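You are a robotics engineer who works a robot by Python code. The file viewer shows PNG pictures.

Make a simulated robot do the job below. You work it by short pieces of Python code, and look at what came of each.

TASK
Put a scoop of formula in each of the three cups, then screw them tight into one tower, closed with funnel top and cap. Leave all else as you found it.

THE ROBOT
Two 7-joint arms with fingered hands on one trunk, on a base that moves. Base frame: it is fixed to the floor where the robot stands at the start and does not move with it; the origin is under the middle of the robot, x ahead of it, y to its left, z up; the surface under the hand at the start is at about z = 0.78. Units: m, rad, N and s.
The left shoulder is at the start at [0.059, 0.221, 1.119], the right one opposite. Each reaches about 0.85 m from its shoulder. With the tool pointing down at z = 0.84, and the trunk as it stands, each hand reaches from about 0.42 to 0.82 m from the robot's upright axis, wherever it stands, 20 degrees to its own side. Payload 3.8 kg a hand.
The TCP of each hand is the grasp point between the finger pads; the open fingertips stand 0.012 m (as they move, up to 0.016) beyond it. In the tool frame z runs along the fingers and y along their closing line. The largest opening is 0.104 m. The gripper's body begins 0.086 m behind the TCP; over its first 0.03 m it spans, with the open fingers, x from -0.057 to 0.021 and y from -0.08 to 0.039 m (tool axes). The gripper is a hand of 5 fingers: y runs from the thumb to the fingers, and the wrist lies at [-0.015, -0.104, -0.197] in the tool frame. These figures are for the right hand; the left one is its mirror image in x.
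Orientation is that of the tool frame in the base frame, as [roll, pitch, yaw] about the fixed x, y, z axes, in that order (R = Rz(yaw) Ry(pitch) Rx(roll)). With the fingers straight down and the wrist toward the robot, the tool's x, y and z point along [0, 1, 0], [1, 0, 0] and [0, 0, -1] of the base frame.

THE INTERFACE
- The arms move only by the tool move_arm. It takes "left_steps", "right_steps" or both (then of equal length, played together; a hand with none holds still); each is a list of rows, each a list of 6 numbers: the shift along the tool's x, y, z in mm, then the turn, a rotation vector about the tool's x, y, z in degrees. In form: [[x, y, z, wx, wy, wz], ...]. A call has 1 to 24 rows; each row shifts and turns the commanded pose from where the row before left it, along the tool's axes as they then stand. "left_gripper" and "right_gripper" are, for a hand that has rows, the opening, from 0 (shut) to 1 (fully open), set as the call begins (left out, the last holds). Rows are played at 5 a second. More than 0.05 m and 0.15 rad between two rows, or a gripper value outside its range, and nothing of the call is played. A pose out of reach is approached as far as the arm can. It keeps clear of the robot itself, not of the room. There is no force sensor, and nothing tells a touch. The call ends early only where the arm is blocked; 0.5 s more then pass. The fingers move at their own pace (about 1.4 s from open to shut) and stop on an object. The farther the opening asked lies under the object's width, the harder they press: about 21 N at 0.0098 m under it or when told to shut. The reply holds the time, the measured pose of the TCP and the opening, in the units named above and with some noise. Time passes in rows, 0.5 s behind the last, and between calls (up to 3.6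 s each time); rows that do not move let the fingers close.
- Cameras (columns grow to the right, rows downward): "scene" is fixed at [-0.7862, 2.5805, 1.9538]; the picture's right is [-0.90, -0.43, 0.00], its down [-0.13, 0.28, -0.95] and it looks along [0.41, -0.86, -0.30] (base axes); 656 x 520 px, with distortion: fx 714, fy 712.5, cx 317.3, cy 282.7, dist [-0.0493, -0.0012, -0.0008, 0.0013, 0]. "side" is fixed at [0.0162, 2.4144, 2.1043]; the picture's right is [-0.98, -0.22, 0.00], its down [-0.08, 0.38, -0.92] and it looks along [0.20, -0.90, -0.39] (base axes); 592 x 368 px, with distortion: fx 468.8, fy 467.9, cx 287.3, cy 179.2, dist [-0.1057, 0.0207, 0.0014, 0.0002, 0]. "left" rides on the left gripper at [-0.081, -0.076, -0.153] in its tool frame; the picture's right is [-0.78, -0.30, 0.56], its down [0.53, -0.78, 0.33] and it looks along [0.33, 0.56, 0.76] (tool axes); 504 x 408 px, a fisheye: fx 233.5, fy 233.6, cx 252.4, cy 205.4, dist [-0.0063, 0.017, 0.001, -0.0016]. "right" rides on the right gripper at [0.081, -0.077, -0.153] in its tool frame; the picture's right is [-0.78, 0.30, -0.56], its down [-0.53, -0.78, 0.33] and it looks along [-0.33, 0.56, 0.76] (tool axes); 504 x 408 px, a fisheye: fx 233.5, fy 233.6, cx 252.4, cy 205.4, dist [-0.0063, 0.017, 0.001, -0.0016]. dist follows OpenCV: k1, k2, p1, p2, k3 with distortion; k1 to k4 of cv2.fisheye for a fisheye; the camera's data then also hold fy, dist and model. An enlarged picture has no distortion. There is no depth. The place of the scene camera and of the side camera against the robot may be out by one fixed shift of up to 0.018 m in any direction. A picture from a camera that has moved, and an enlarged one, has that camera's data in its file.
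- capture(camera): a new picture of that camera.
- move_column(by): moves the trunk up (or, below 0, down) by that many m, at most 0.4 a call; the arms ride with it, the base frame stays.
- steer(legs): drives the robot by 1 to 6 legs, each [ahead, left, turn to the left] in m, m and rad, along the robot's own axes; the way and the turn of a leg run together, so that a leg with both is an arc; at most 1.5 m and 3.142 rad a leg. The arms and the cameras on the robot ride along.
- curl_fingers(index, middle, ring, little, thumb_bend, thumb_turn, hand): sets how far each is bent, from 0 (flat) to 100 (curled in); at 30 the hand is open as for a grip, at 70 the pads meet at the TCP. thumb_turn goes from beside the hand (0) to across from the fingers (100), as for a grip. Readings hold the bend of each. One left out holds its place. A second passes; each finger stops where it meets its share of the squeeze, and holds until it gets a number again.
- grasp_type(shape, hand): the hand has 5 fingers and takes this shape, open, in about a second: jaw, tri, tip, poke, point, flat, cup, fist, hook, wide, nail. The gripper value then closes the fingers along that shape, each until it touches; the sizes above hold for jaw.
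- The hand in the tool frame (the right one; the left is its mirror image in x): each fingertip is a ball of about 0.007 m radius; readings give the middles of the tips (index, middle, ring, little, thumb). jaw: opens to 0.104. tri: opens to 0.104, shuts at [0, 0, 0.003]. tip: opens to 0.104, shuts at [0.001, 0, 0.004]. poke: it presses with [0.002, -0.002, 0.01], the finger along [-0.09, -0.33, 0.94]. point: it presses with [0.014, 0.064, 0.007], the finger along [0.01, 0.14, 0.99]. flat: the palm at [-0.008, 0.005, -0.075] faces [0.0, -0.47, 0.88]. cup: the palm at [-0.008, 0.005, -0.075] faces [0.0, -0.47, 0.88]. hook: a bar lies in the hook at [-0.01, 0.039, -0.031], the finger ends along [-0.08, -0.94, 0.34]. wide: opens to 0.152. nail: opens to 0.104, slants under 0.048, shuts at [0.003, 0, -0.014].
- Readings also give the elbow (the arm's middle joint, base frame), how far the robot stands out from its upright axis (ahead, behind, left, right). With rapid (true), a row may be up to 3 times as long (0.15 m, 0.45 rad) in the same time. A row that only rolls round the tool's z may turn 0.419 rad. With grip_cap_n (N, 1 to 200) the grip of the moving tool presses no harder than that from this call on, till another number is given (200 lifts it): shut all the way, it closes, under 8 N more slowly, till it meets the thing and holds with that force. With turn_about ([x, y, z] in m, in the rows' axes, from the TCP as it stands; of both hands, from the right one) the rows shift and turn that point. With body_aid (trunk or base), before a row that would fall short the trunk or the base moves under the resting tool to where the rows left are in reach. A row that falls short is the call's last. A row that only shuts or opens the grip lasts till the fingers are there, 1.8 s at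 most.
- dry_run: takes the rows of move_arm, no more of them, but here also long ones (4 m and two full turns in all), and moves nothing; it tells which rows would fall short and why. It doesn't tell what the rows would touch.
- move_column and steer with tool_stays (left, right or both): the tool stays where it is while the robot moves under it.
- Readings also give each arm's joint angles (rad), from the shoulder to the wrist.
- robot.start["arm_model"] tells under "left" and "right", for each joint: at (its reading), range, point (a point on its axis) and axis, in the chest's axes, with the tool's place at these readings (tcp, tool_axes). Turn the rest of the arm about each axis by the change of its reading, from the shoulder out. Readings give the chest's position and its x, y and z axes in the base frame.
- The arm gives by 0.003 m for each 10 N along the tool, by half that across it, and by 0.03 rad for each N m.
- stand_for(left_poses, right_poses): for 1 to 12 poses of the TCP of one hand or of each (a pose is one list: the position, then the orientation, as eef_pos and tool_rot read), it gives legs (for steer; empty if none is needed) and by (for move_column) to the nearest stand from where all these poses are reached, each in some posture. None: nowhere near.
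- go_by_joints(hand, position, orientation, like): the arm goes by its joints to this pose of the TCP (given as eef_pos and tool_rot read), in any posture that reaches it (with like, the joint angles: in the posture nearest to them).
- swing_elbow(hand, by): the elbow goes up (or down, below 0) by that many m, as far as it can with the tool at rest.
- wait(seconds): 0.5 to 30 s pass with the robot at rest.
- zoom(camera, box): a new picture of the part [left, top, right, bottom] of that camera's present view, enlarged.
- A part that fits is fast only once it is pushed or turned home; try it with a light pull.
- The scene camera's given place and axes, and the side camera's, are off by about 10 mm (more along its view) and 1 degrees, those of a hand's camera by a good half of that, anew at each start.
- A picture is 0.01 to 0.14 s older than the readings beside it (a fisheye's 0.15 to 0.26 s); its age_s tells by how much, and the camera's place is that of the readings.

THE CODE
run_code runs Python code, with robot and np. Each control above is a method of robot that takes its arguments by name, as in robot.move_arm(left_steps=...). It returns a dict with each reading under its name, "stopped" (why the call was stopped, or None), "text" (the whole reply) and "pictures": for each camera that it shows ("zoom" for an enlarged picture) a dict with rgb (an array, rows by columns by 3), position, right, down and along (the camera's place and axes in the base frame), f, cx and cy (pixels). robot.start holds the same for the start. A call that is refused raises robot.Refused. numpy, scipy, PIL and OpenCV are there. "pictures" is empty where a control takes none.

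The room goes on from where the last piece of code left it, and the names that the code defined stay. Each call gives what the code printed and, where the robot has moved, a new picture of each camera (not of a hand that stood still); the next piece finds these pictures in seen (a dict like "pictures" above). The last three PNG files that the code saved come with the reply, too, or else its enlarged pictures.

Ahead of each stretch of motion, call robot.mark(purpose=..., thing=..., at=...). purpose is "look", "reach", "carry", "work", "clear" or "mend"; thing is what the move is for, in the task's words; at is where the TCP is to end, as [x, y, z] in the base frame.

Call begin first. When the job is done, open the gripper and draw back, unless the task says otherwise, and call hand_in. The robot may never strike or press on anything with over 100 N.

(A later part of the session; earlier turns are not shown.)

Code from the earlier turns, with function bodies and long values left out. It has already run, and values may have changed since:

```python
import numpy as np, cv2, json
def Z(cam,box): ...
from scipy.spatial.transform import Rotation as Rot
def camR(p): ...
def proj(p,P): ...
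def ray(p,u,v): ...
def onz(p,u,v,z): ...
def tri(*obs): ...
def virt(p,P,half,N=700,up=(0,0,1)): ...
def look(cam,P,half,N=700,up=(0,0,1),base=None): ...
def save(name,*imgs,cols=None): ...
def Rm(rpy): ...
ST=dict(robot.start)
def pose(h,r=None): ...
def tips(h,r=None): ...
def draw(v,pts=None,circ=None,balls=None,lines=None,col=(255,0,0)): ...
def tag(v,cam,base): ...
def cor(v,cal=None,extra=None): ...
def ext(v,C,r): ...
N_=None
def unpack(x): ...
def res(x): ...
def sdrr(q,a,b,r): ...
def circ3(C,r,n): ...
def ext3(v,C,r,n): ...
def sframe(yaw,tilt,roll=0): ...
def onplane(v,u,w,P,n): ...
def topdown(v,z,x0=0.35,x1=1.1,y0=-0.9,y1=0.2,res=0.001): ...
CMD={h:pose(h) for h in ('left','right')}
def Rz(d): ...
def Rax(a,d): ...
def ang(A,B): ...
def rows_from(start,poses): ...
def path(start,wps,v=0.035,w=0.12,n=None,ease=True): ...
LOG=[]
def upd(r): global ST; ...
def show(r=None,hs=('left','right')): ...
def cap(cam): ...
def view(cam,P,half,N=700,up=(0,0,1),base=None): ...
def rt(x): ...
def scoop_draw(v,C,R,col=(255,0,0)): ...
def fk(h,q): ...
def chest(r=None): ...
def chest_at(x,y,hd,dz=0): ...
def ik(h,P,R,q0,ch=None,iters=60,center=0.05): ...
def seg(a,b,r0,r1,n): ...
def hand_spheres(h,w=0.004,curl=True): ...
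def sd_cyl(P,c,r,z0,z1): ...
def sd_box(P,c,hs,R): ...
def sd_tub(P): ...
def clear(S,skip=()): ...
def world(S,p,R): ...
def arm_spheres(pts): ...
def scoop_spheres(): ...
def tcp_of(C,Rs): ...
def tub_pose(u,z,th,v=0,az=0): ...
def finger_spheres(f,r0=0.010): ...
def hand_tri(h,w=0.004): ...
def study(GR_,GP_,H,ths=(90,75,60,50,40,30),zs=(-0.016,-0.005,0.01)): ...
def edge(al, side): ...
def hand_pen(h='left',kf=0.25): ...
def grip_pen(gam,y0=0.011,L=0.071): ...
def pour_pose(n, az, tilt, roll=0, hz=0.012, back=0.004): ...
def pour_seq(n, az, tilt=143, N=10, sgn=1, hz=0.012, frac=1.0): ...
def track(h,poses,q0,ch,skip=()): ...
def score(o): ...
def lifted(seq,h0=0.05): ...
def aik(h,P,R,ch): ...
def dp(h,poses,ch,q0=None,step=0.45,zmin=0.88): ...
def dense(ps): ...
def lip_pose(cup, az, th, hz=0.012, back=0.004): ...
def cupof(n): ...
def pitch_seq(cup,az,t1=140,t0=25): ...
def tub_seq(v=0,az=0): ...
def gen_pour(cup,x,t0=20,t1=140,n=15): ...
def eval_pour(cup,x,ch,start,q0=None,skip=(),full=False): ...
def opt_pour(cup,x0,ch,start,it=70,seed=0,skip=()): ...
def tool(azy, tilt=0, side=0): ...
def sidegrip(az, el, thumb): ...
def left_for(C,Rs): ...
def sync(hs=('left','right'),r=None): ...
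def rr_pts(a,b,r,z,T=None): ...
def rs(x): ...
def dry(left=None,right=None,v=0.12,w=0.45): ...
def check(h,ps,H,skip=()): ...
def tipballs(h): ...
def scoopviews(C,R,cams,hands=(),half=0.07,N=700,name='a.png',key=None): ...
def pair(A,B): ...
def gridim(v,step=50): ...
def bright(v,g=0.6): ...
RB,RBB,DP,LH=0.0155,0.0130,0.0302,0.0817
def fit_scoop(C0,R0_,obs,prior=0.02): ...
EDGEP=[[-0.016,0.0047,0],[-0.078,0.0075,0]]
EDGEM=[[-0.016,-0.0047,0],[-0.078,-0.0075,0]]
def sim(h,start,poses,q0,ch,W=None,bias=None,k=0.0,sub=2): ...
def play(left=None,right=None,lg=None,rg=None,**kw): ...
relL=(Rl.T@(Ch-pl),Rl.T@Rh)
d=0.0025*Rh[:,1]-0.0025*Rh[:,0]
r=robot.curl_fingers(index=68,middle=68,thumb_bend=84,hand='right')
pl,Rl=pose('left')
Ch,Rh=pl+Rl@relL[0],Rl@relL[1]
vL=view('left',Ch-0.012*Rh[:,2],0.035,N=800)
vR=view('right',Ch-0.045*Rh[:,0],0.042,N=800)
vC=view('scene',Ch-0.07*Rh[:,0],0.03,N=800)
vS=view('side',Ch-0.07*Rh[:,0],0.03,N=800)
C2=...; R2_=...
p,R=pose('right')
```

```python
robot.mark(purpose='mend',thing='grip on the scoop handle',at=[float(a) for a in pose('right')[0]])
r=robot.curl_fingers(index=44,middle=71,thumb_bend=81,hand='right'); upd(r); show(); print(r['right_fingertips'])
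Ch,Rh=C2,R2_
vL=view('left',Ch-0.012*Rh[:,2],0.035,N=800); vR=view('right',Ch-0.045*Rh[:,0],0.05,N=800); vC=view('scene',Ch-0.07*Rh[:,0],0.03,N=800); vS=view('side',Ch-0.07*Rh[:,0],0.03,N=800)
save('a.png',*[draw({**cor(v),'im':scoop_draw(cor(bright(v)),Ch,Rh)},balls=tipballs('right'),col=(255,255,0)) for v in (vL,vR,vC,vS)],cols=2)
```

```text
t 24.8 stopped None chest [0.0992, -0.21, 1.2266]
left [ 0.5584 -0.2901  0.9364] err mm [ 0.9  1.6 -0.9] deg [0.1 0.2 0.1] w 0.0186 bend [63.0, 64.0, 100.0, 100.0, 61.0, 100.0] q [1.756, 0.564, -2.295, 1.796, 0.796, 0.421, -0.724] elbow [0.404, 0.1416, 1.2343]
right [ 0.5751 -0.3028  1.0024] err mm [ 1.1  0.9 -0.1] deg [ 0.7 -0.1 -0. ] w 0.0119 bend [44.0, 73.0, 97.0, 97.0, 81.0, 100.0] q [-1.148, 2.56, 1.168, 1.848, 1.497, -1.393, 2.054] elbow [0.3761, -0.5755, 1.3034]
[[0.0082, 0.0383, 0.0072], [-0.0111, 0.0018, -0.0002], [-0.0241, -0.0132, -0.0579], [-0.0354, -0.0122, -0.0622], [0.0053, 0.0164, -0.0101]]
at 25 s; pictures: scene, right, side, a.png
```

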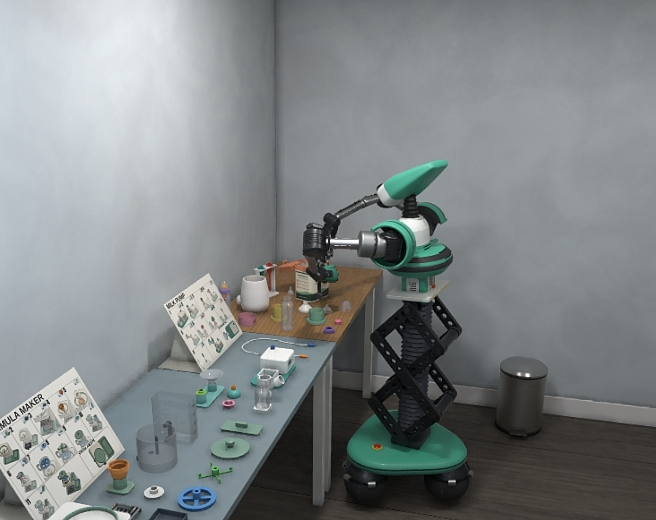

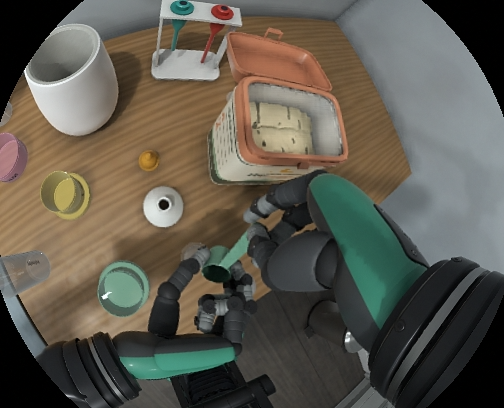

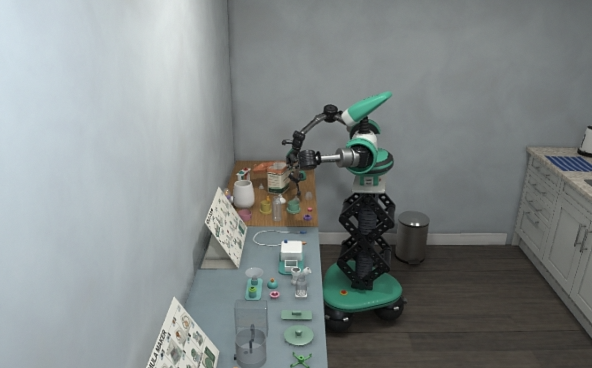

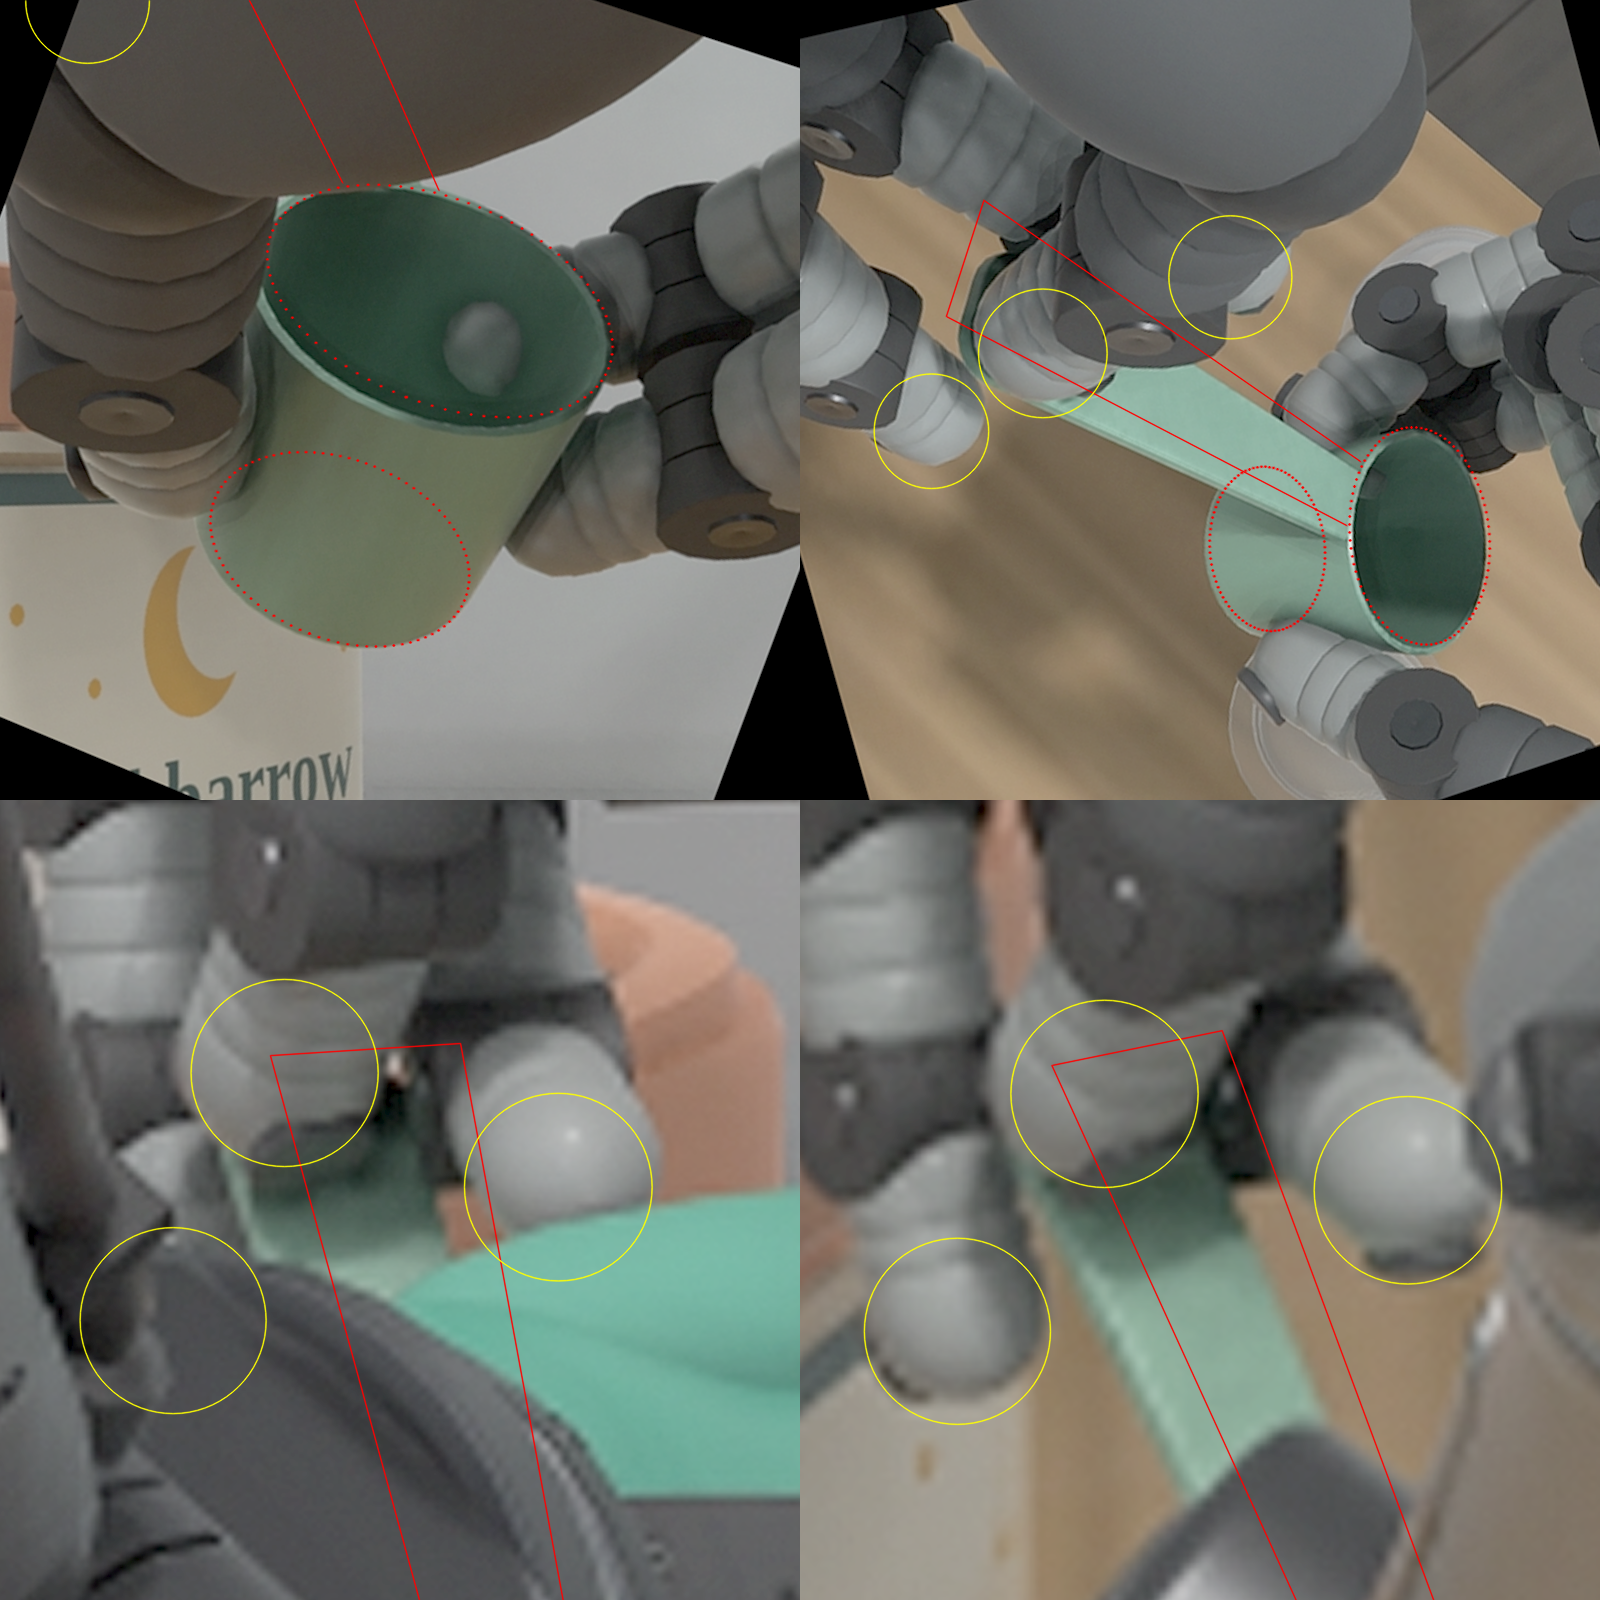

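```python
C2,R2_=fit_scoop(Ch,Rh,[(vL,'rim',[258,608,186,436],0.001),(vL,'bot',[196,N_,N_,648],0.001),(vR,'rim',[547,689,430,654],0.0005),(vR,'bot',[405,N_,N_,638],0.0005),
 (vR,'line',(EDGEM,[(255,403),(545,538)]),0.0005),(vR,'line',(EDGEP,[(400,366),(555,468)]),0.0005),(vR,'end',[172,297],0.0007),(vC,'line',(EDGEM,[(222,360),(252,455)]),0.001),(vC,'line',(EDGEP,[(432,385),(447,450)]),0.001),(vS,'line',(EDGEM,[(232,385),(385,700)]),0.001),(vS,'line',(EDGEP,[(435,385),(523,615)]),0.001)])
print(C2-Ch,np.degrees(Rot.from_matrix(Rh.T@R2_).as_rotvec())); print((tips('right')-C2)@R2_)
p,R=pose('right'); print(R.T@R2_,R.T@(C2-p), R.T@(C2-LH*R2_[:,0]-p))
vh=view('right',p+R@[0,0.018,-0.015],0.04,N=800,up=-R[:,2]); vh2=view('side',p+R@[0,0.015,-0.03],0.055,N=800)
save('a.png',*[draw({**cor(v),'im':scoop_draw(cor(bright(v)),C2,R2_)},balls=tipballs('right'),col=(255,255,0)) for v in (vh,vh2)],cols=2)
```

```text
res [-0.3  0.   0.1 -0.6  0.3  0.7  0.2 -0.1  0.3 -0.3  0.1 -0.3 -1.3  0.4 -1.6 -0.5 -0.4  0.6  1.5  1.5  0.5  0.5  1.5  1.8  0.1  0.5]
[ 0.0005  0.0006 -0.0006] [0.6356 0.762  2.6989]
[[-0.0711 -0.0098 -0.0177]
 [-0.0606  0.0096  0.018 ]
 [-0.1052  0.0269  0.056 ]
 [-0.1086  0.0385  0.0567]
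 [-0.077  -0.0058  0.0095]]
[[-0.0741 -0.997   0.0228]
 [-0.4294  0.0112 -0.903 ]
 [ 0.9001 -0.0767 -0.429 ]] [-0.0064 -0.0081  0.0629] [-0.0003  0.027  -0.0107]
at 25 s; pictures: a.png
```

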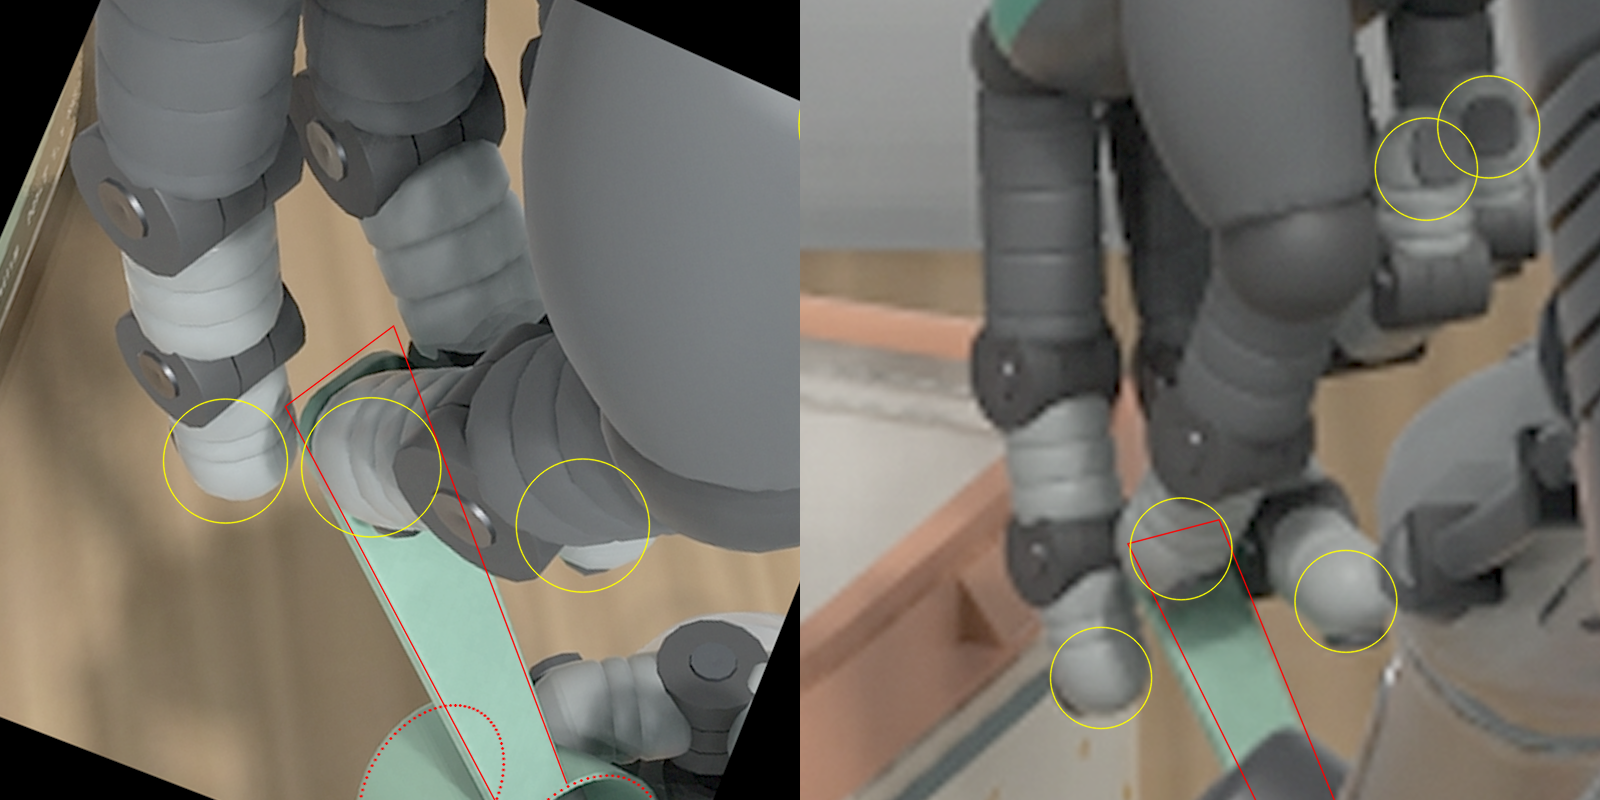

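```python
Ch,Rh=C2,R2_; pl,Rl=pose('left'); relL=(Rl.T@(Ch-pl),Rl.T@Rh)
d=-0.0072*Rh[:,1]-0.004*Rh[:,0]+0.0005*Rh[:,2]
robot.mark(purpose='mend',thing='grip on the scoop handle',at=[float(a) for a in CMD['left'][0]+d])
r=play(left=[(CMD['left'][0]+0.7*d,CMD['left'][1]),(CMD['left'][0]+d,CMD['left'][1])]); show()
pl,Rl=pose('left'); Ch,Rh=pl+Rl@relL[0],Rl@relL[1]; print((tips('right')-Ch)@Rh)
p,R=pose('right')
vh=view('right',Ch-0.045*Rh[:,0],0.05,N=800); vh2=view('side',Ch-0.07*Rh[:,0],0.03,N=800); vC=view('scene',Ch-0.07*Rh[:,0],0.03,N=800)
save('a.png',*[draw({**cor(v),'im':scoop_draw(cor(bright(v)),Ch,Rh)},balls=tipballs('right'),col=(255,255,0)) for v in (vh,vh2,vC)],cols=2)
```

```text
t 25.7 stopped None chest [0.099, -0.21, 1.2266]
left [ 0.5656 -0.2864  0.9406] err mm [1.2 2.  0.2] deg [0.2 0.2 0.1] w 0.0186 bend [63.0, 63.0, 100.0, 100.0, 61.0, 100.0] q [1.777, 0.555, -2.311, 1.777, 0.785, 0.443, -0.696] elbow [0.4066, 0.1382, 1.2412]
right [ 0.5755 -0.303   1.0034] err mm [1.5 0.7 0.9] deg [ 0.8 -0.3  0.1] w 0.0118 bend [44.0, 73.0, 97.0, 97.0, 81.0, 100.0] q [-1.147, 2.56, 1.168, 1.847, 1.499, -1.395, 2.054] elbow [0.3743, -0.5727, 1.3024]
[[-0.0673 -0.0025 -0.0185]
 [-0.0564  0.0172  0.0191]
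 [-0.1014  0.0343  0.0551]
 [-0.1048  0.0459  0.0557]
 [-0.0755  0.0006  0.0079]]
at 26 s; pictures: scene, left, side, a.png
```

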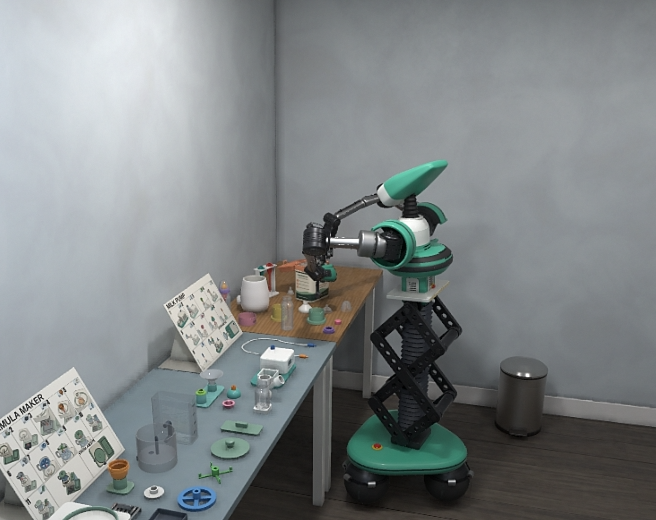

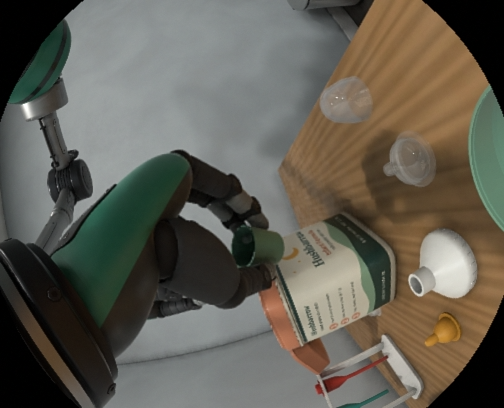

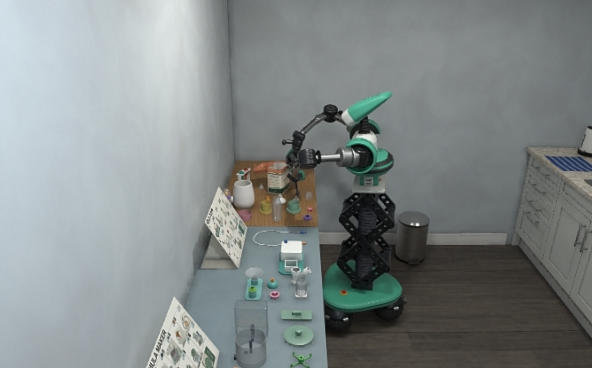

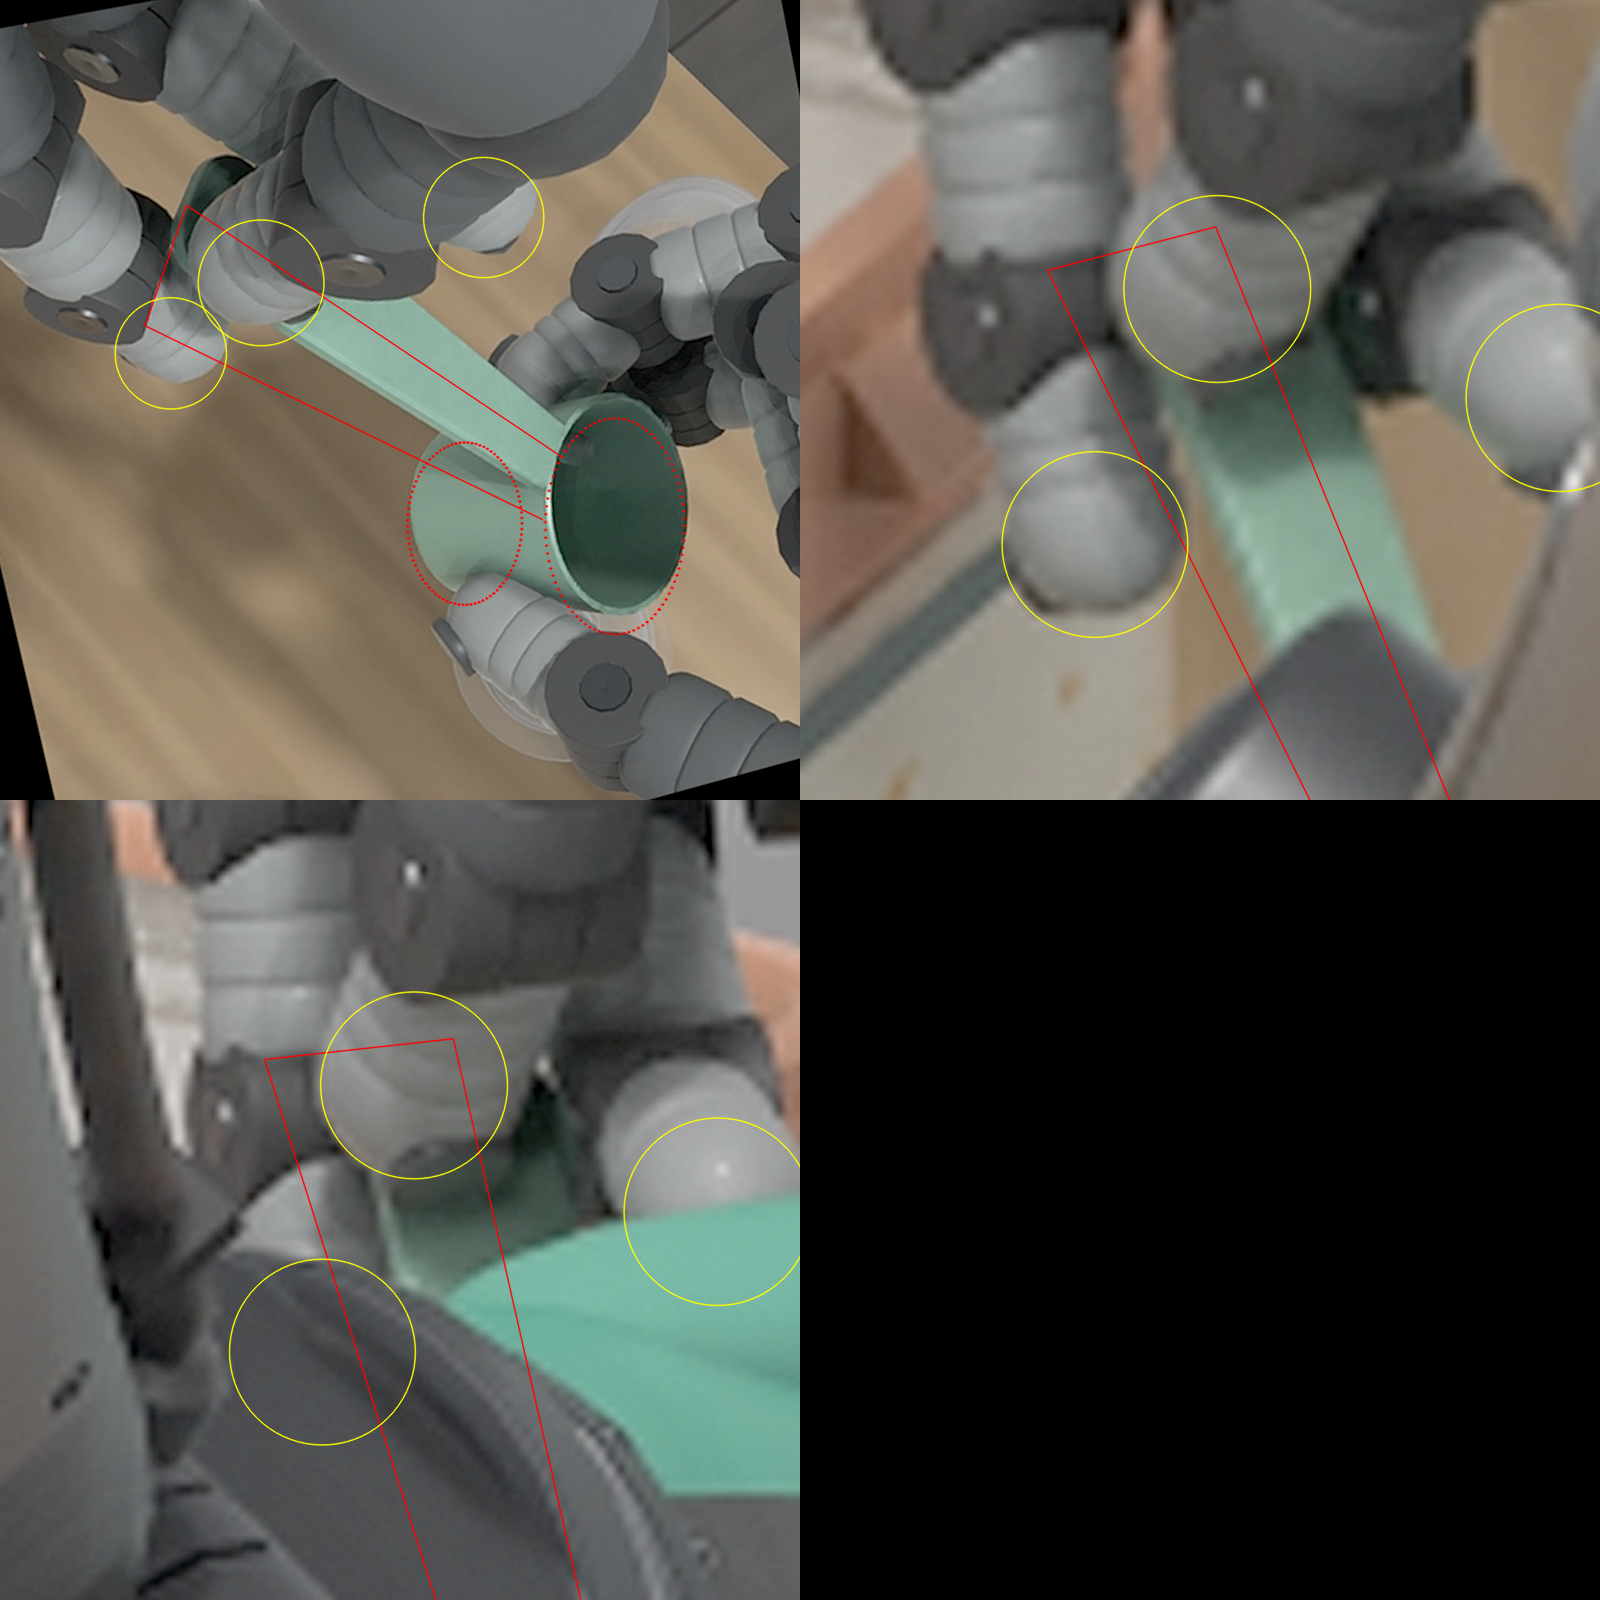

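```python
vL=view('left',Ch-0.012*Rh[:,2],0.035,N=800)
C2,R2_=fit_scoop(Ch,Rh,[(vh,'rim',[545,689,393,614],0.0005),(vh,'bot',[409,N_,N_,N_],0.0005),
 (vh,'line',(EDGEM,[(292,325),(548,490)]),0.0005),(vh,'line',(EDGEP,[(415,299),(565,427)]),0.0005),(vh,'end',[192,200],0.0007),(vC,'line',(EDGEM,[(375,385),(400,480)]),0.001),(vC,'line',(EDGEP,[(572,350),(580,415)]),0.001),(vh2,'line',(EDGEM,[(362,390),(478,640)]),0.001),(vh2,'line',(EDGEP,[(558,390),(640,640)]),0.001)])
print(C2-Ch,np.degrees(Rot.from_matrix(Rh.T@R2_).as_rotvec())); print((tips('right')-C2)@R2_)
p,R=pose('right'); print(R.T@R2_,R.T@(C2-p), R.T@(C2-LH*R2_[:,0]-p))
print((tips('left')-C2)@R2_)
save('a.png',*[draw({**cor(v),'im':scoop_draw(cor(bright(v)),C2,R2_)},balls=tipballs('right'),col=(255,255,0)) for v in (vh,vL)],cols=2)
```

```text
res [-0.1  0.1  0.1 -0.3  0.1 -2.9 -0.  -1.6  0.1 -0.3  0.5  1.7  1.7  0.5  0.7  2.3  1.8  1.1  1.3]
[-0.002  -0.0025  0.0005] [ 1.5341 -0.5955 -3.6495]
[[-0.0664 -0.0104 -0.0177]
 [-0.0564  0.0109  0.0193]
 [-0.102   0.0262  0.0553]
 [-0.1062  0.0375  0.0557]
 [-0.0745 -0.0071  0.0087]]
[[-0.0095 -0.9986  0.0526]
 [-0.4387 -0.0432 -0.8976]
 [ 0.8986 -0.0316 -0.4376]] [-0.0019 -0.0071  0.0588] [-0.0011  0.0287 -0.0146]
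[[ 0.0087  0.0127 -0.0191]
 [-0.0086  0.0121 -0.0132]
 [ 0.0017 -0.0078  0.0581]
 [-0.0062 -0.009   0.0676]
 [ 0.0003 -0.0237 -0.0139]]
at 26 s; pictures: a.png
```

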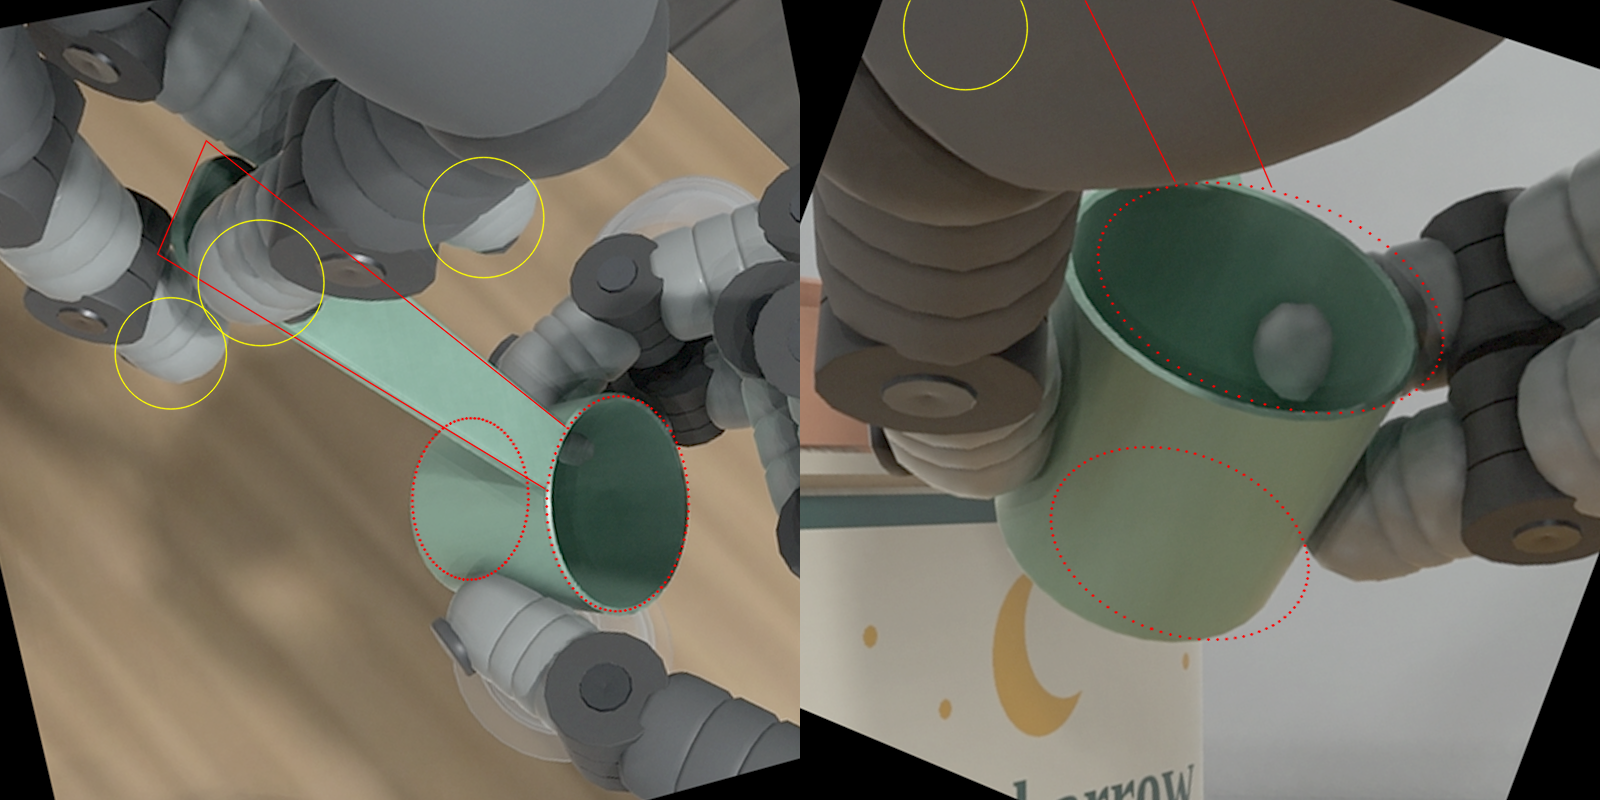

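```python
robot.mark(purpose='mend',thing='grip on the scoop handle',at=[float(a) for a in pose('right')[0]])
r=robot.curl_fingers(thumb_bend=78,hand='right'); upd(r); show(); print(r['right_fingertips'])
vL=view('left',Ch-0.012*Rh[:,2],0.035,N=800)
vh=view('right',Ch-0.045*Rh[:,0],0.05,N=800); vh2=view('side',Ch-0.07*Rh[:,0],0.03,N=800); vC=view('scene',Ch-0.07*Rh[:,0],0.03,N=800)
save('a.png',*[draw({**cor(v),'im':scoop_draw(cor(bright(v)),Ch,Rh)},balls=tipballs('right'),col=(255,255,0)) for v in (vh,vh2,vC,vL)],cols=2)
```

```text
t 27.2 stopped None chest [0.0991, -0.21, 1.2266]
left [ 0.5657 -0.2863  0.9408] err mm [1.3 2.1 0.4] deg [0.1 0.1 0.2] w 0.0186 bend [62.0, 64.0, 100.0, 100.0, 61.0, 100.0] q [1.775, 0.557, -2.309, 1.778, 0.785, 0.442, -0.696] elbow [0.4066, 0.1382, 1.2412]
right [ 0.5729 -0.3029  1.0035] err mm [-1.1  0.8  1. ] deg [ 0.8 -0.3  0.1] w 0.0176 bend [44.0, 73.0, 97.0, 97.0, 78.0, 100.0] q [-1.147, 2.559, 1.166, 1.85, 1.497, -1.393, 2.056] elbow [0.3769, -0.5739, 1.3021]
[[0.0082, 0.0383, 0.0072], [-0.0114, 0.0016, 0.0001], [-0.0241, -0.0132, -0.0579], [-0.0354, -0.0122, -0.0622], [0.0034, 0.007, -0.0034]]
at 27 s; pictures: scene, right, side, a.png
```

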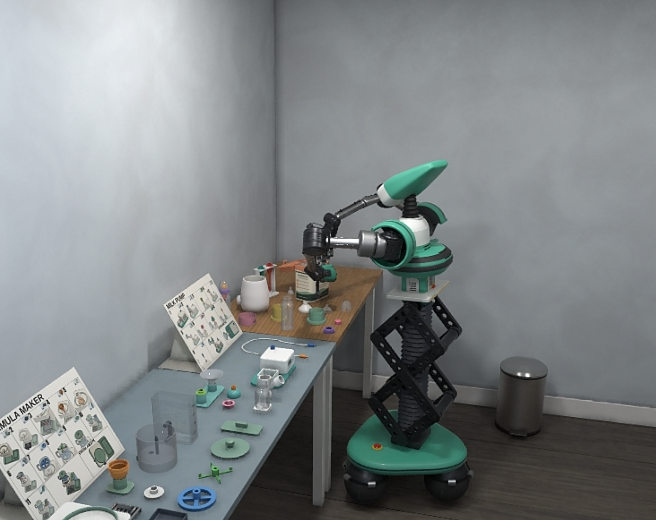

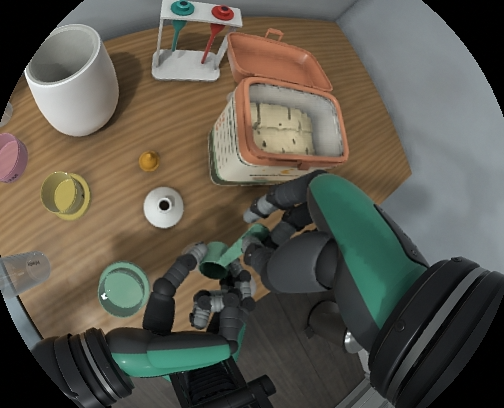

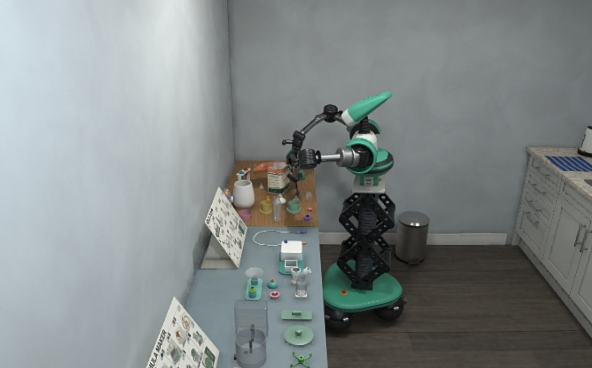

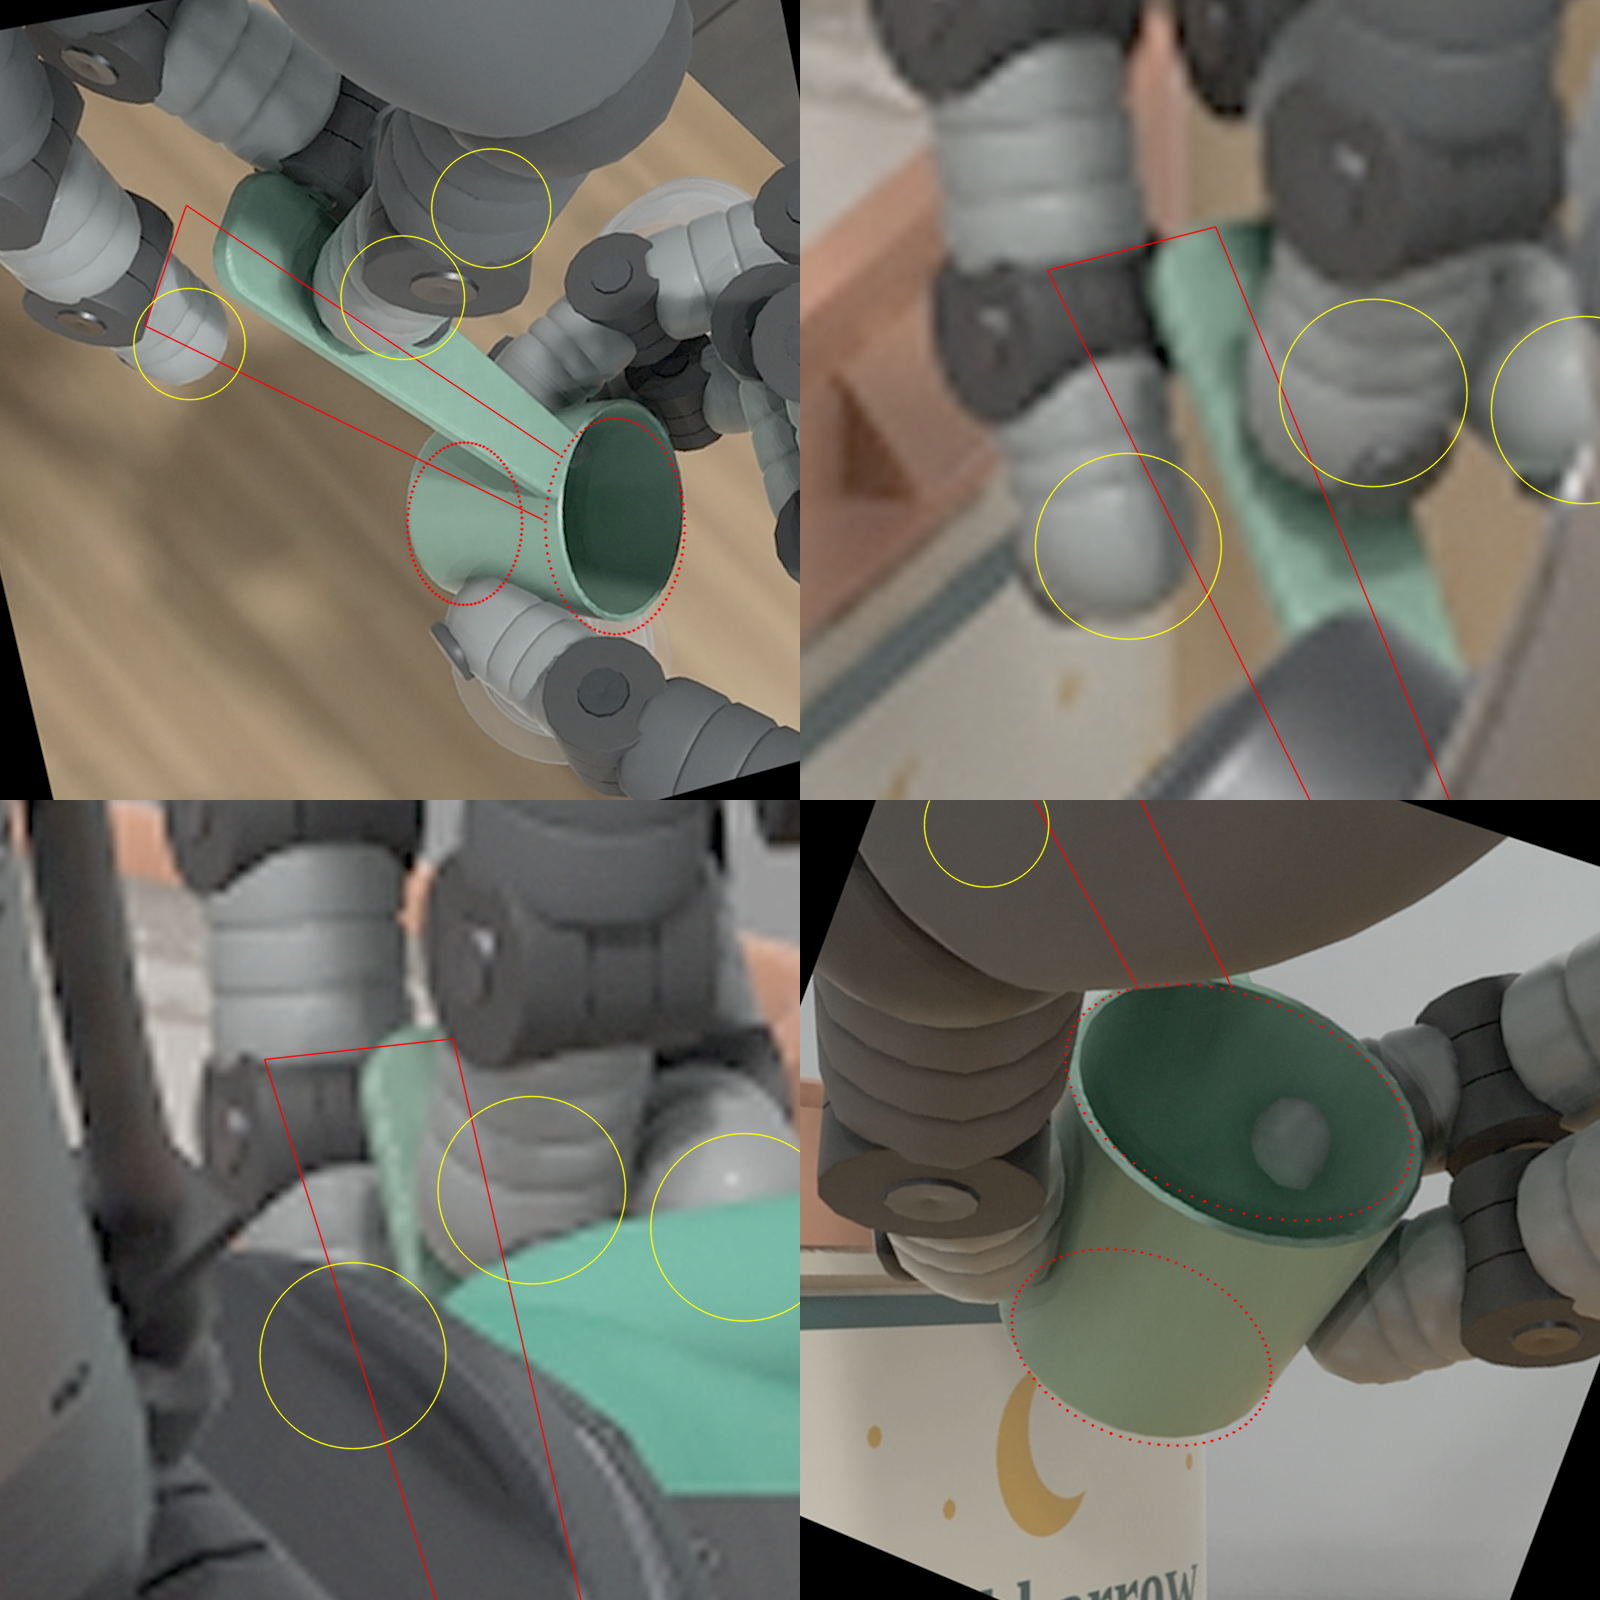

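```python
MT={}
for h in ('left','right'):
    A=[];B=[]
    for r_ in [robot.start]+LOG:
        if h in r_['pictures']:
            p,R=pose(h,r_); pc=r_['pictures'][h]; A.append(R.T@(pc['position']-p)); B.append(R.T@camR(pc).T)
    A=np.array(A); Rm_=Rot.from_matrix(B).mean(); print(h,len(A),A.mean(0),A.std(0),np.degrees((Rot.from_matrix(B)*Rm_.inv()).as_rotvec().std(0))); MT[h]=(A.mean(0),Rm_.as_matrix())
def cpose(h,pc=None):
    pc=pc or cap(h); R=camR(pc).T@MT[h][1].T; return np.array(pc['position'])-R@MT[h][0],R
for k in range(3): print(cpose('right')[0],cpose('left')[0])
print(pose('right')[0],pose('left')[0])
C2,R2_=fit_scoop(Ch,Rh,[(vL,'rim',[266,622,181,447],0.001),(vL,'bot',[199,N_,N_,638],0.001),(vh,'rim',[557,684,398,620],0.0005),(vh,'bot',[407,N_,N_,N_],0.0005),
 (vh,'line',(EDGEM,[(245,295),(556,496)]),0.0005),(vh,'line',(EDGEP,[(455,328),(565,425)]),0.0005),(vh,'end',[232,212],0.0007),(vC,'line',(EDGEM,[(365,310),(405,475)]),0.001),(vh2,'line',(EDGEM,[(360,310),(492,630)]),0.001),(vh2,'line',(EDGEP,[(615,510),(660,660)]),0.001)])
p,R=cpose('right'); T=p+np.array(ST['right_fingertips'])@R.T
print(C2-Ch,np.degrees(Rot.from_matrix(Rh.T@R2_).as_rotvec())); print((T-C2)@R2_)
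print(R.T@R2_,R.T@(C2-p), R.T@(C2-LH*R2_[:,0]-p))
```

```text
left 1 [-0.0814 -0.076  -0.1527] [0. 0. 0.] [0. 0. 0.]
right 1 [ 0.0819 -0.0766 -0.1523] [0. 0. 0.] [0. 0. 0.]
[ 0.5747 -0.3053  1.0038] [ 0.5656 -0.2864  0.9413]
[ 0.5747 -0.3053  1.0038] [ 0.5656 -0.2864  0.9413]
[ 0.5747 -0.3053  1.0038] [ 0.5656 -0.2864  0.9413]
[ 0.5729 -0.3029  1.0035] [ 0.5657 -0.2863  0.9408]
res [ 2.3  1.2 -0.5 -0.9  1.5  0.   0.1 -0.2  1.   0.2 -0.8 -1.1 -0.4 -1.3 -0.9 -0.5  0.7  1.5  1.5  1.9  1.6  0.8  0.9]
[-0.0019 -0.0014 -0.0002] [-2.096   4.3324 -2.7359]
[[-0.067  -0.0051 -0.0244]
 [-0.0598  0.0138  0.0127]
 [-0.1082  0.0271  0.0478]
 [-0.1123  0.0385  0.0486]
 [-0.0654 -0.0008  0.0087]]
[[-0.0237 -0.9996 -0.0158]
 [-0.3636  0.0233 -0.9313]
 [ 0.9313 -0.0163 -0.364 ]] [ 0.0012 -0.0087  0.0607] [ 0.0031  0.021  -0.0154]
at 27 s; pictures: none, as the robot has not moved
```

```python
Ch,Rh=C2,R2_
robot.mark(purpose='mend',thing='grip on the scoop handle',at=[float(a) for a in pose('right')[0]])
r=robot.curl_fingers(index=68,hand='right'); upd(r); show(); print(r['right_fingertips'])
def tipsc(h,pc=None):
    p,R=cpose(h,pc); return [(t,0.007) for t in p+np.array(ST[h+'_fingertips'])@R.T]
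vL=view('left',Ch-0.012*Rh[:,2],0.035,N=800)
vh=view('right',Ch-0.045*Rh[:,0],0.05,N=800); vh2=view('side',Ch-0.07*Rh[:,0],0.03,N=800); vC=view('scene',Ch-0.07*Rh[:,0],0.03,N=800)
save('a.png',*[draw({**cor(v),'im':scoop_draw(cor(bright(v)),Ch,Rh)},balls=tipsc('right'),col=(255,255,0)) for v in (vh,vh2,vC,vL)],cols=2)
```

```text
t 28.3 stopped None chest [0.0991, -0.21, 1.2266]
left [ 0.5655 -0.2863  0.9407] err mm [1.1 2.1 0.3] deg [0.1 0.1 0.2] w 0.0188 bend [62.0, 64.0, 100.0, 100.0, 61.0, 100.0] q [1.775, 0.557, -2.309, 1.778, 0.785, 0.442, -0.698] elbow [0.4066, 0.1382, 1.2412]
right [ 0.573  -0.3031  1.0037] err mm [-1.   0.6  1.2] deg [ 0.8 -0.3  0.1] w 0.0004 bend [60.0, 73.0, 97.0, 97.0, 76.0, 100.0] q [-1.147, 2.559, 1.166, 1.85, 1.497, -1.393, 2.056] elbow [0.3769, -0.5739, 1.3021]
[[0.006, 0.0179, 0.0062], [-0.0114, 0.0016, 0.0001], [-0.0241, -0.0132, -0.0579], [-0.0354, -0.0122, -0.0622], [0.0035, 0.0046, -0.0011]]
at 28 s; pictures: scene, right, side, a.png
```

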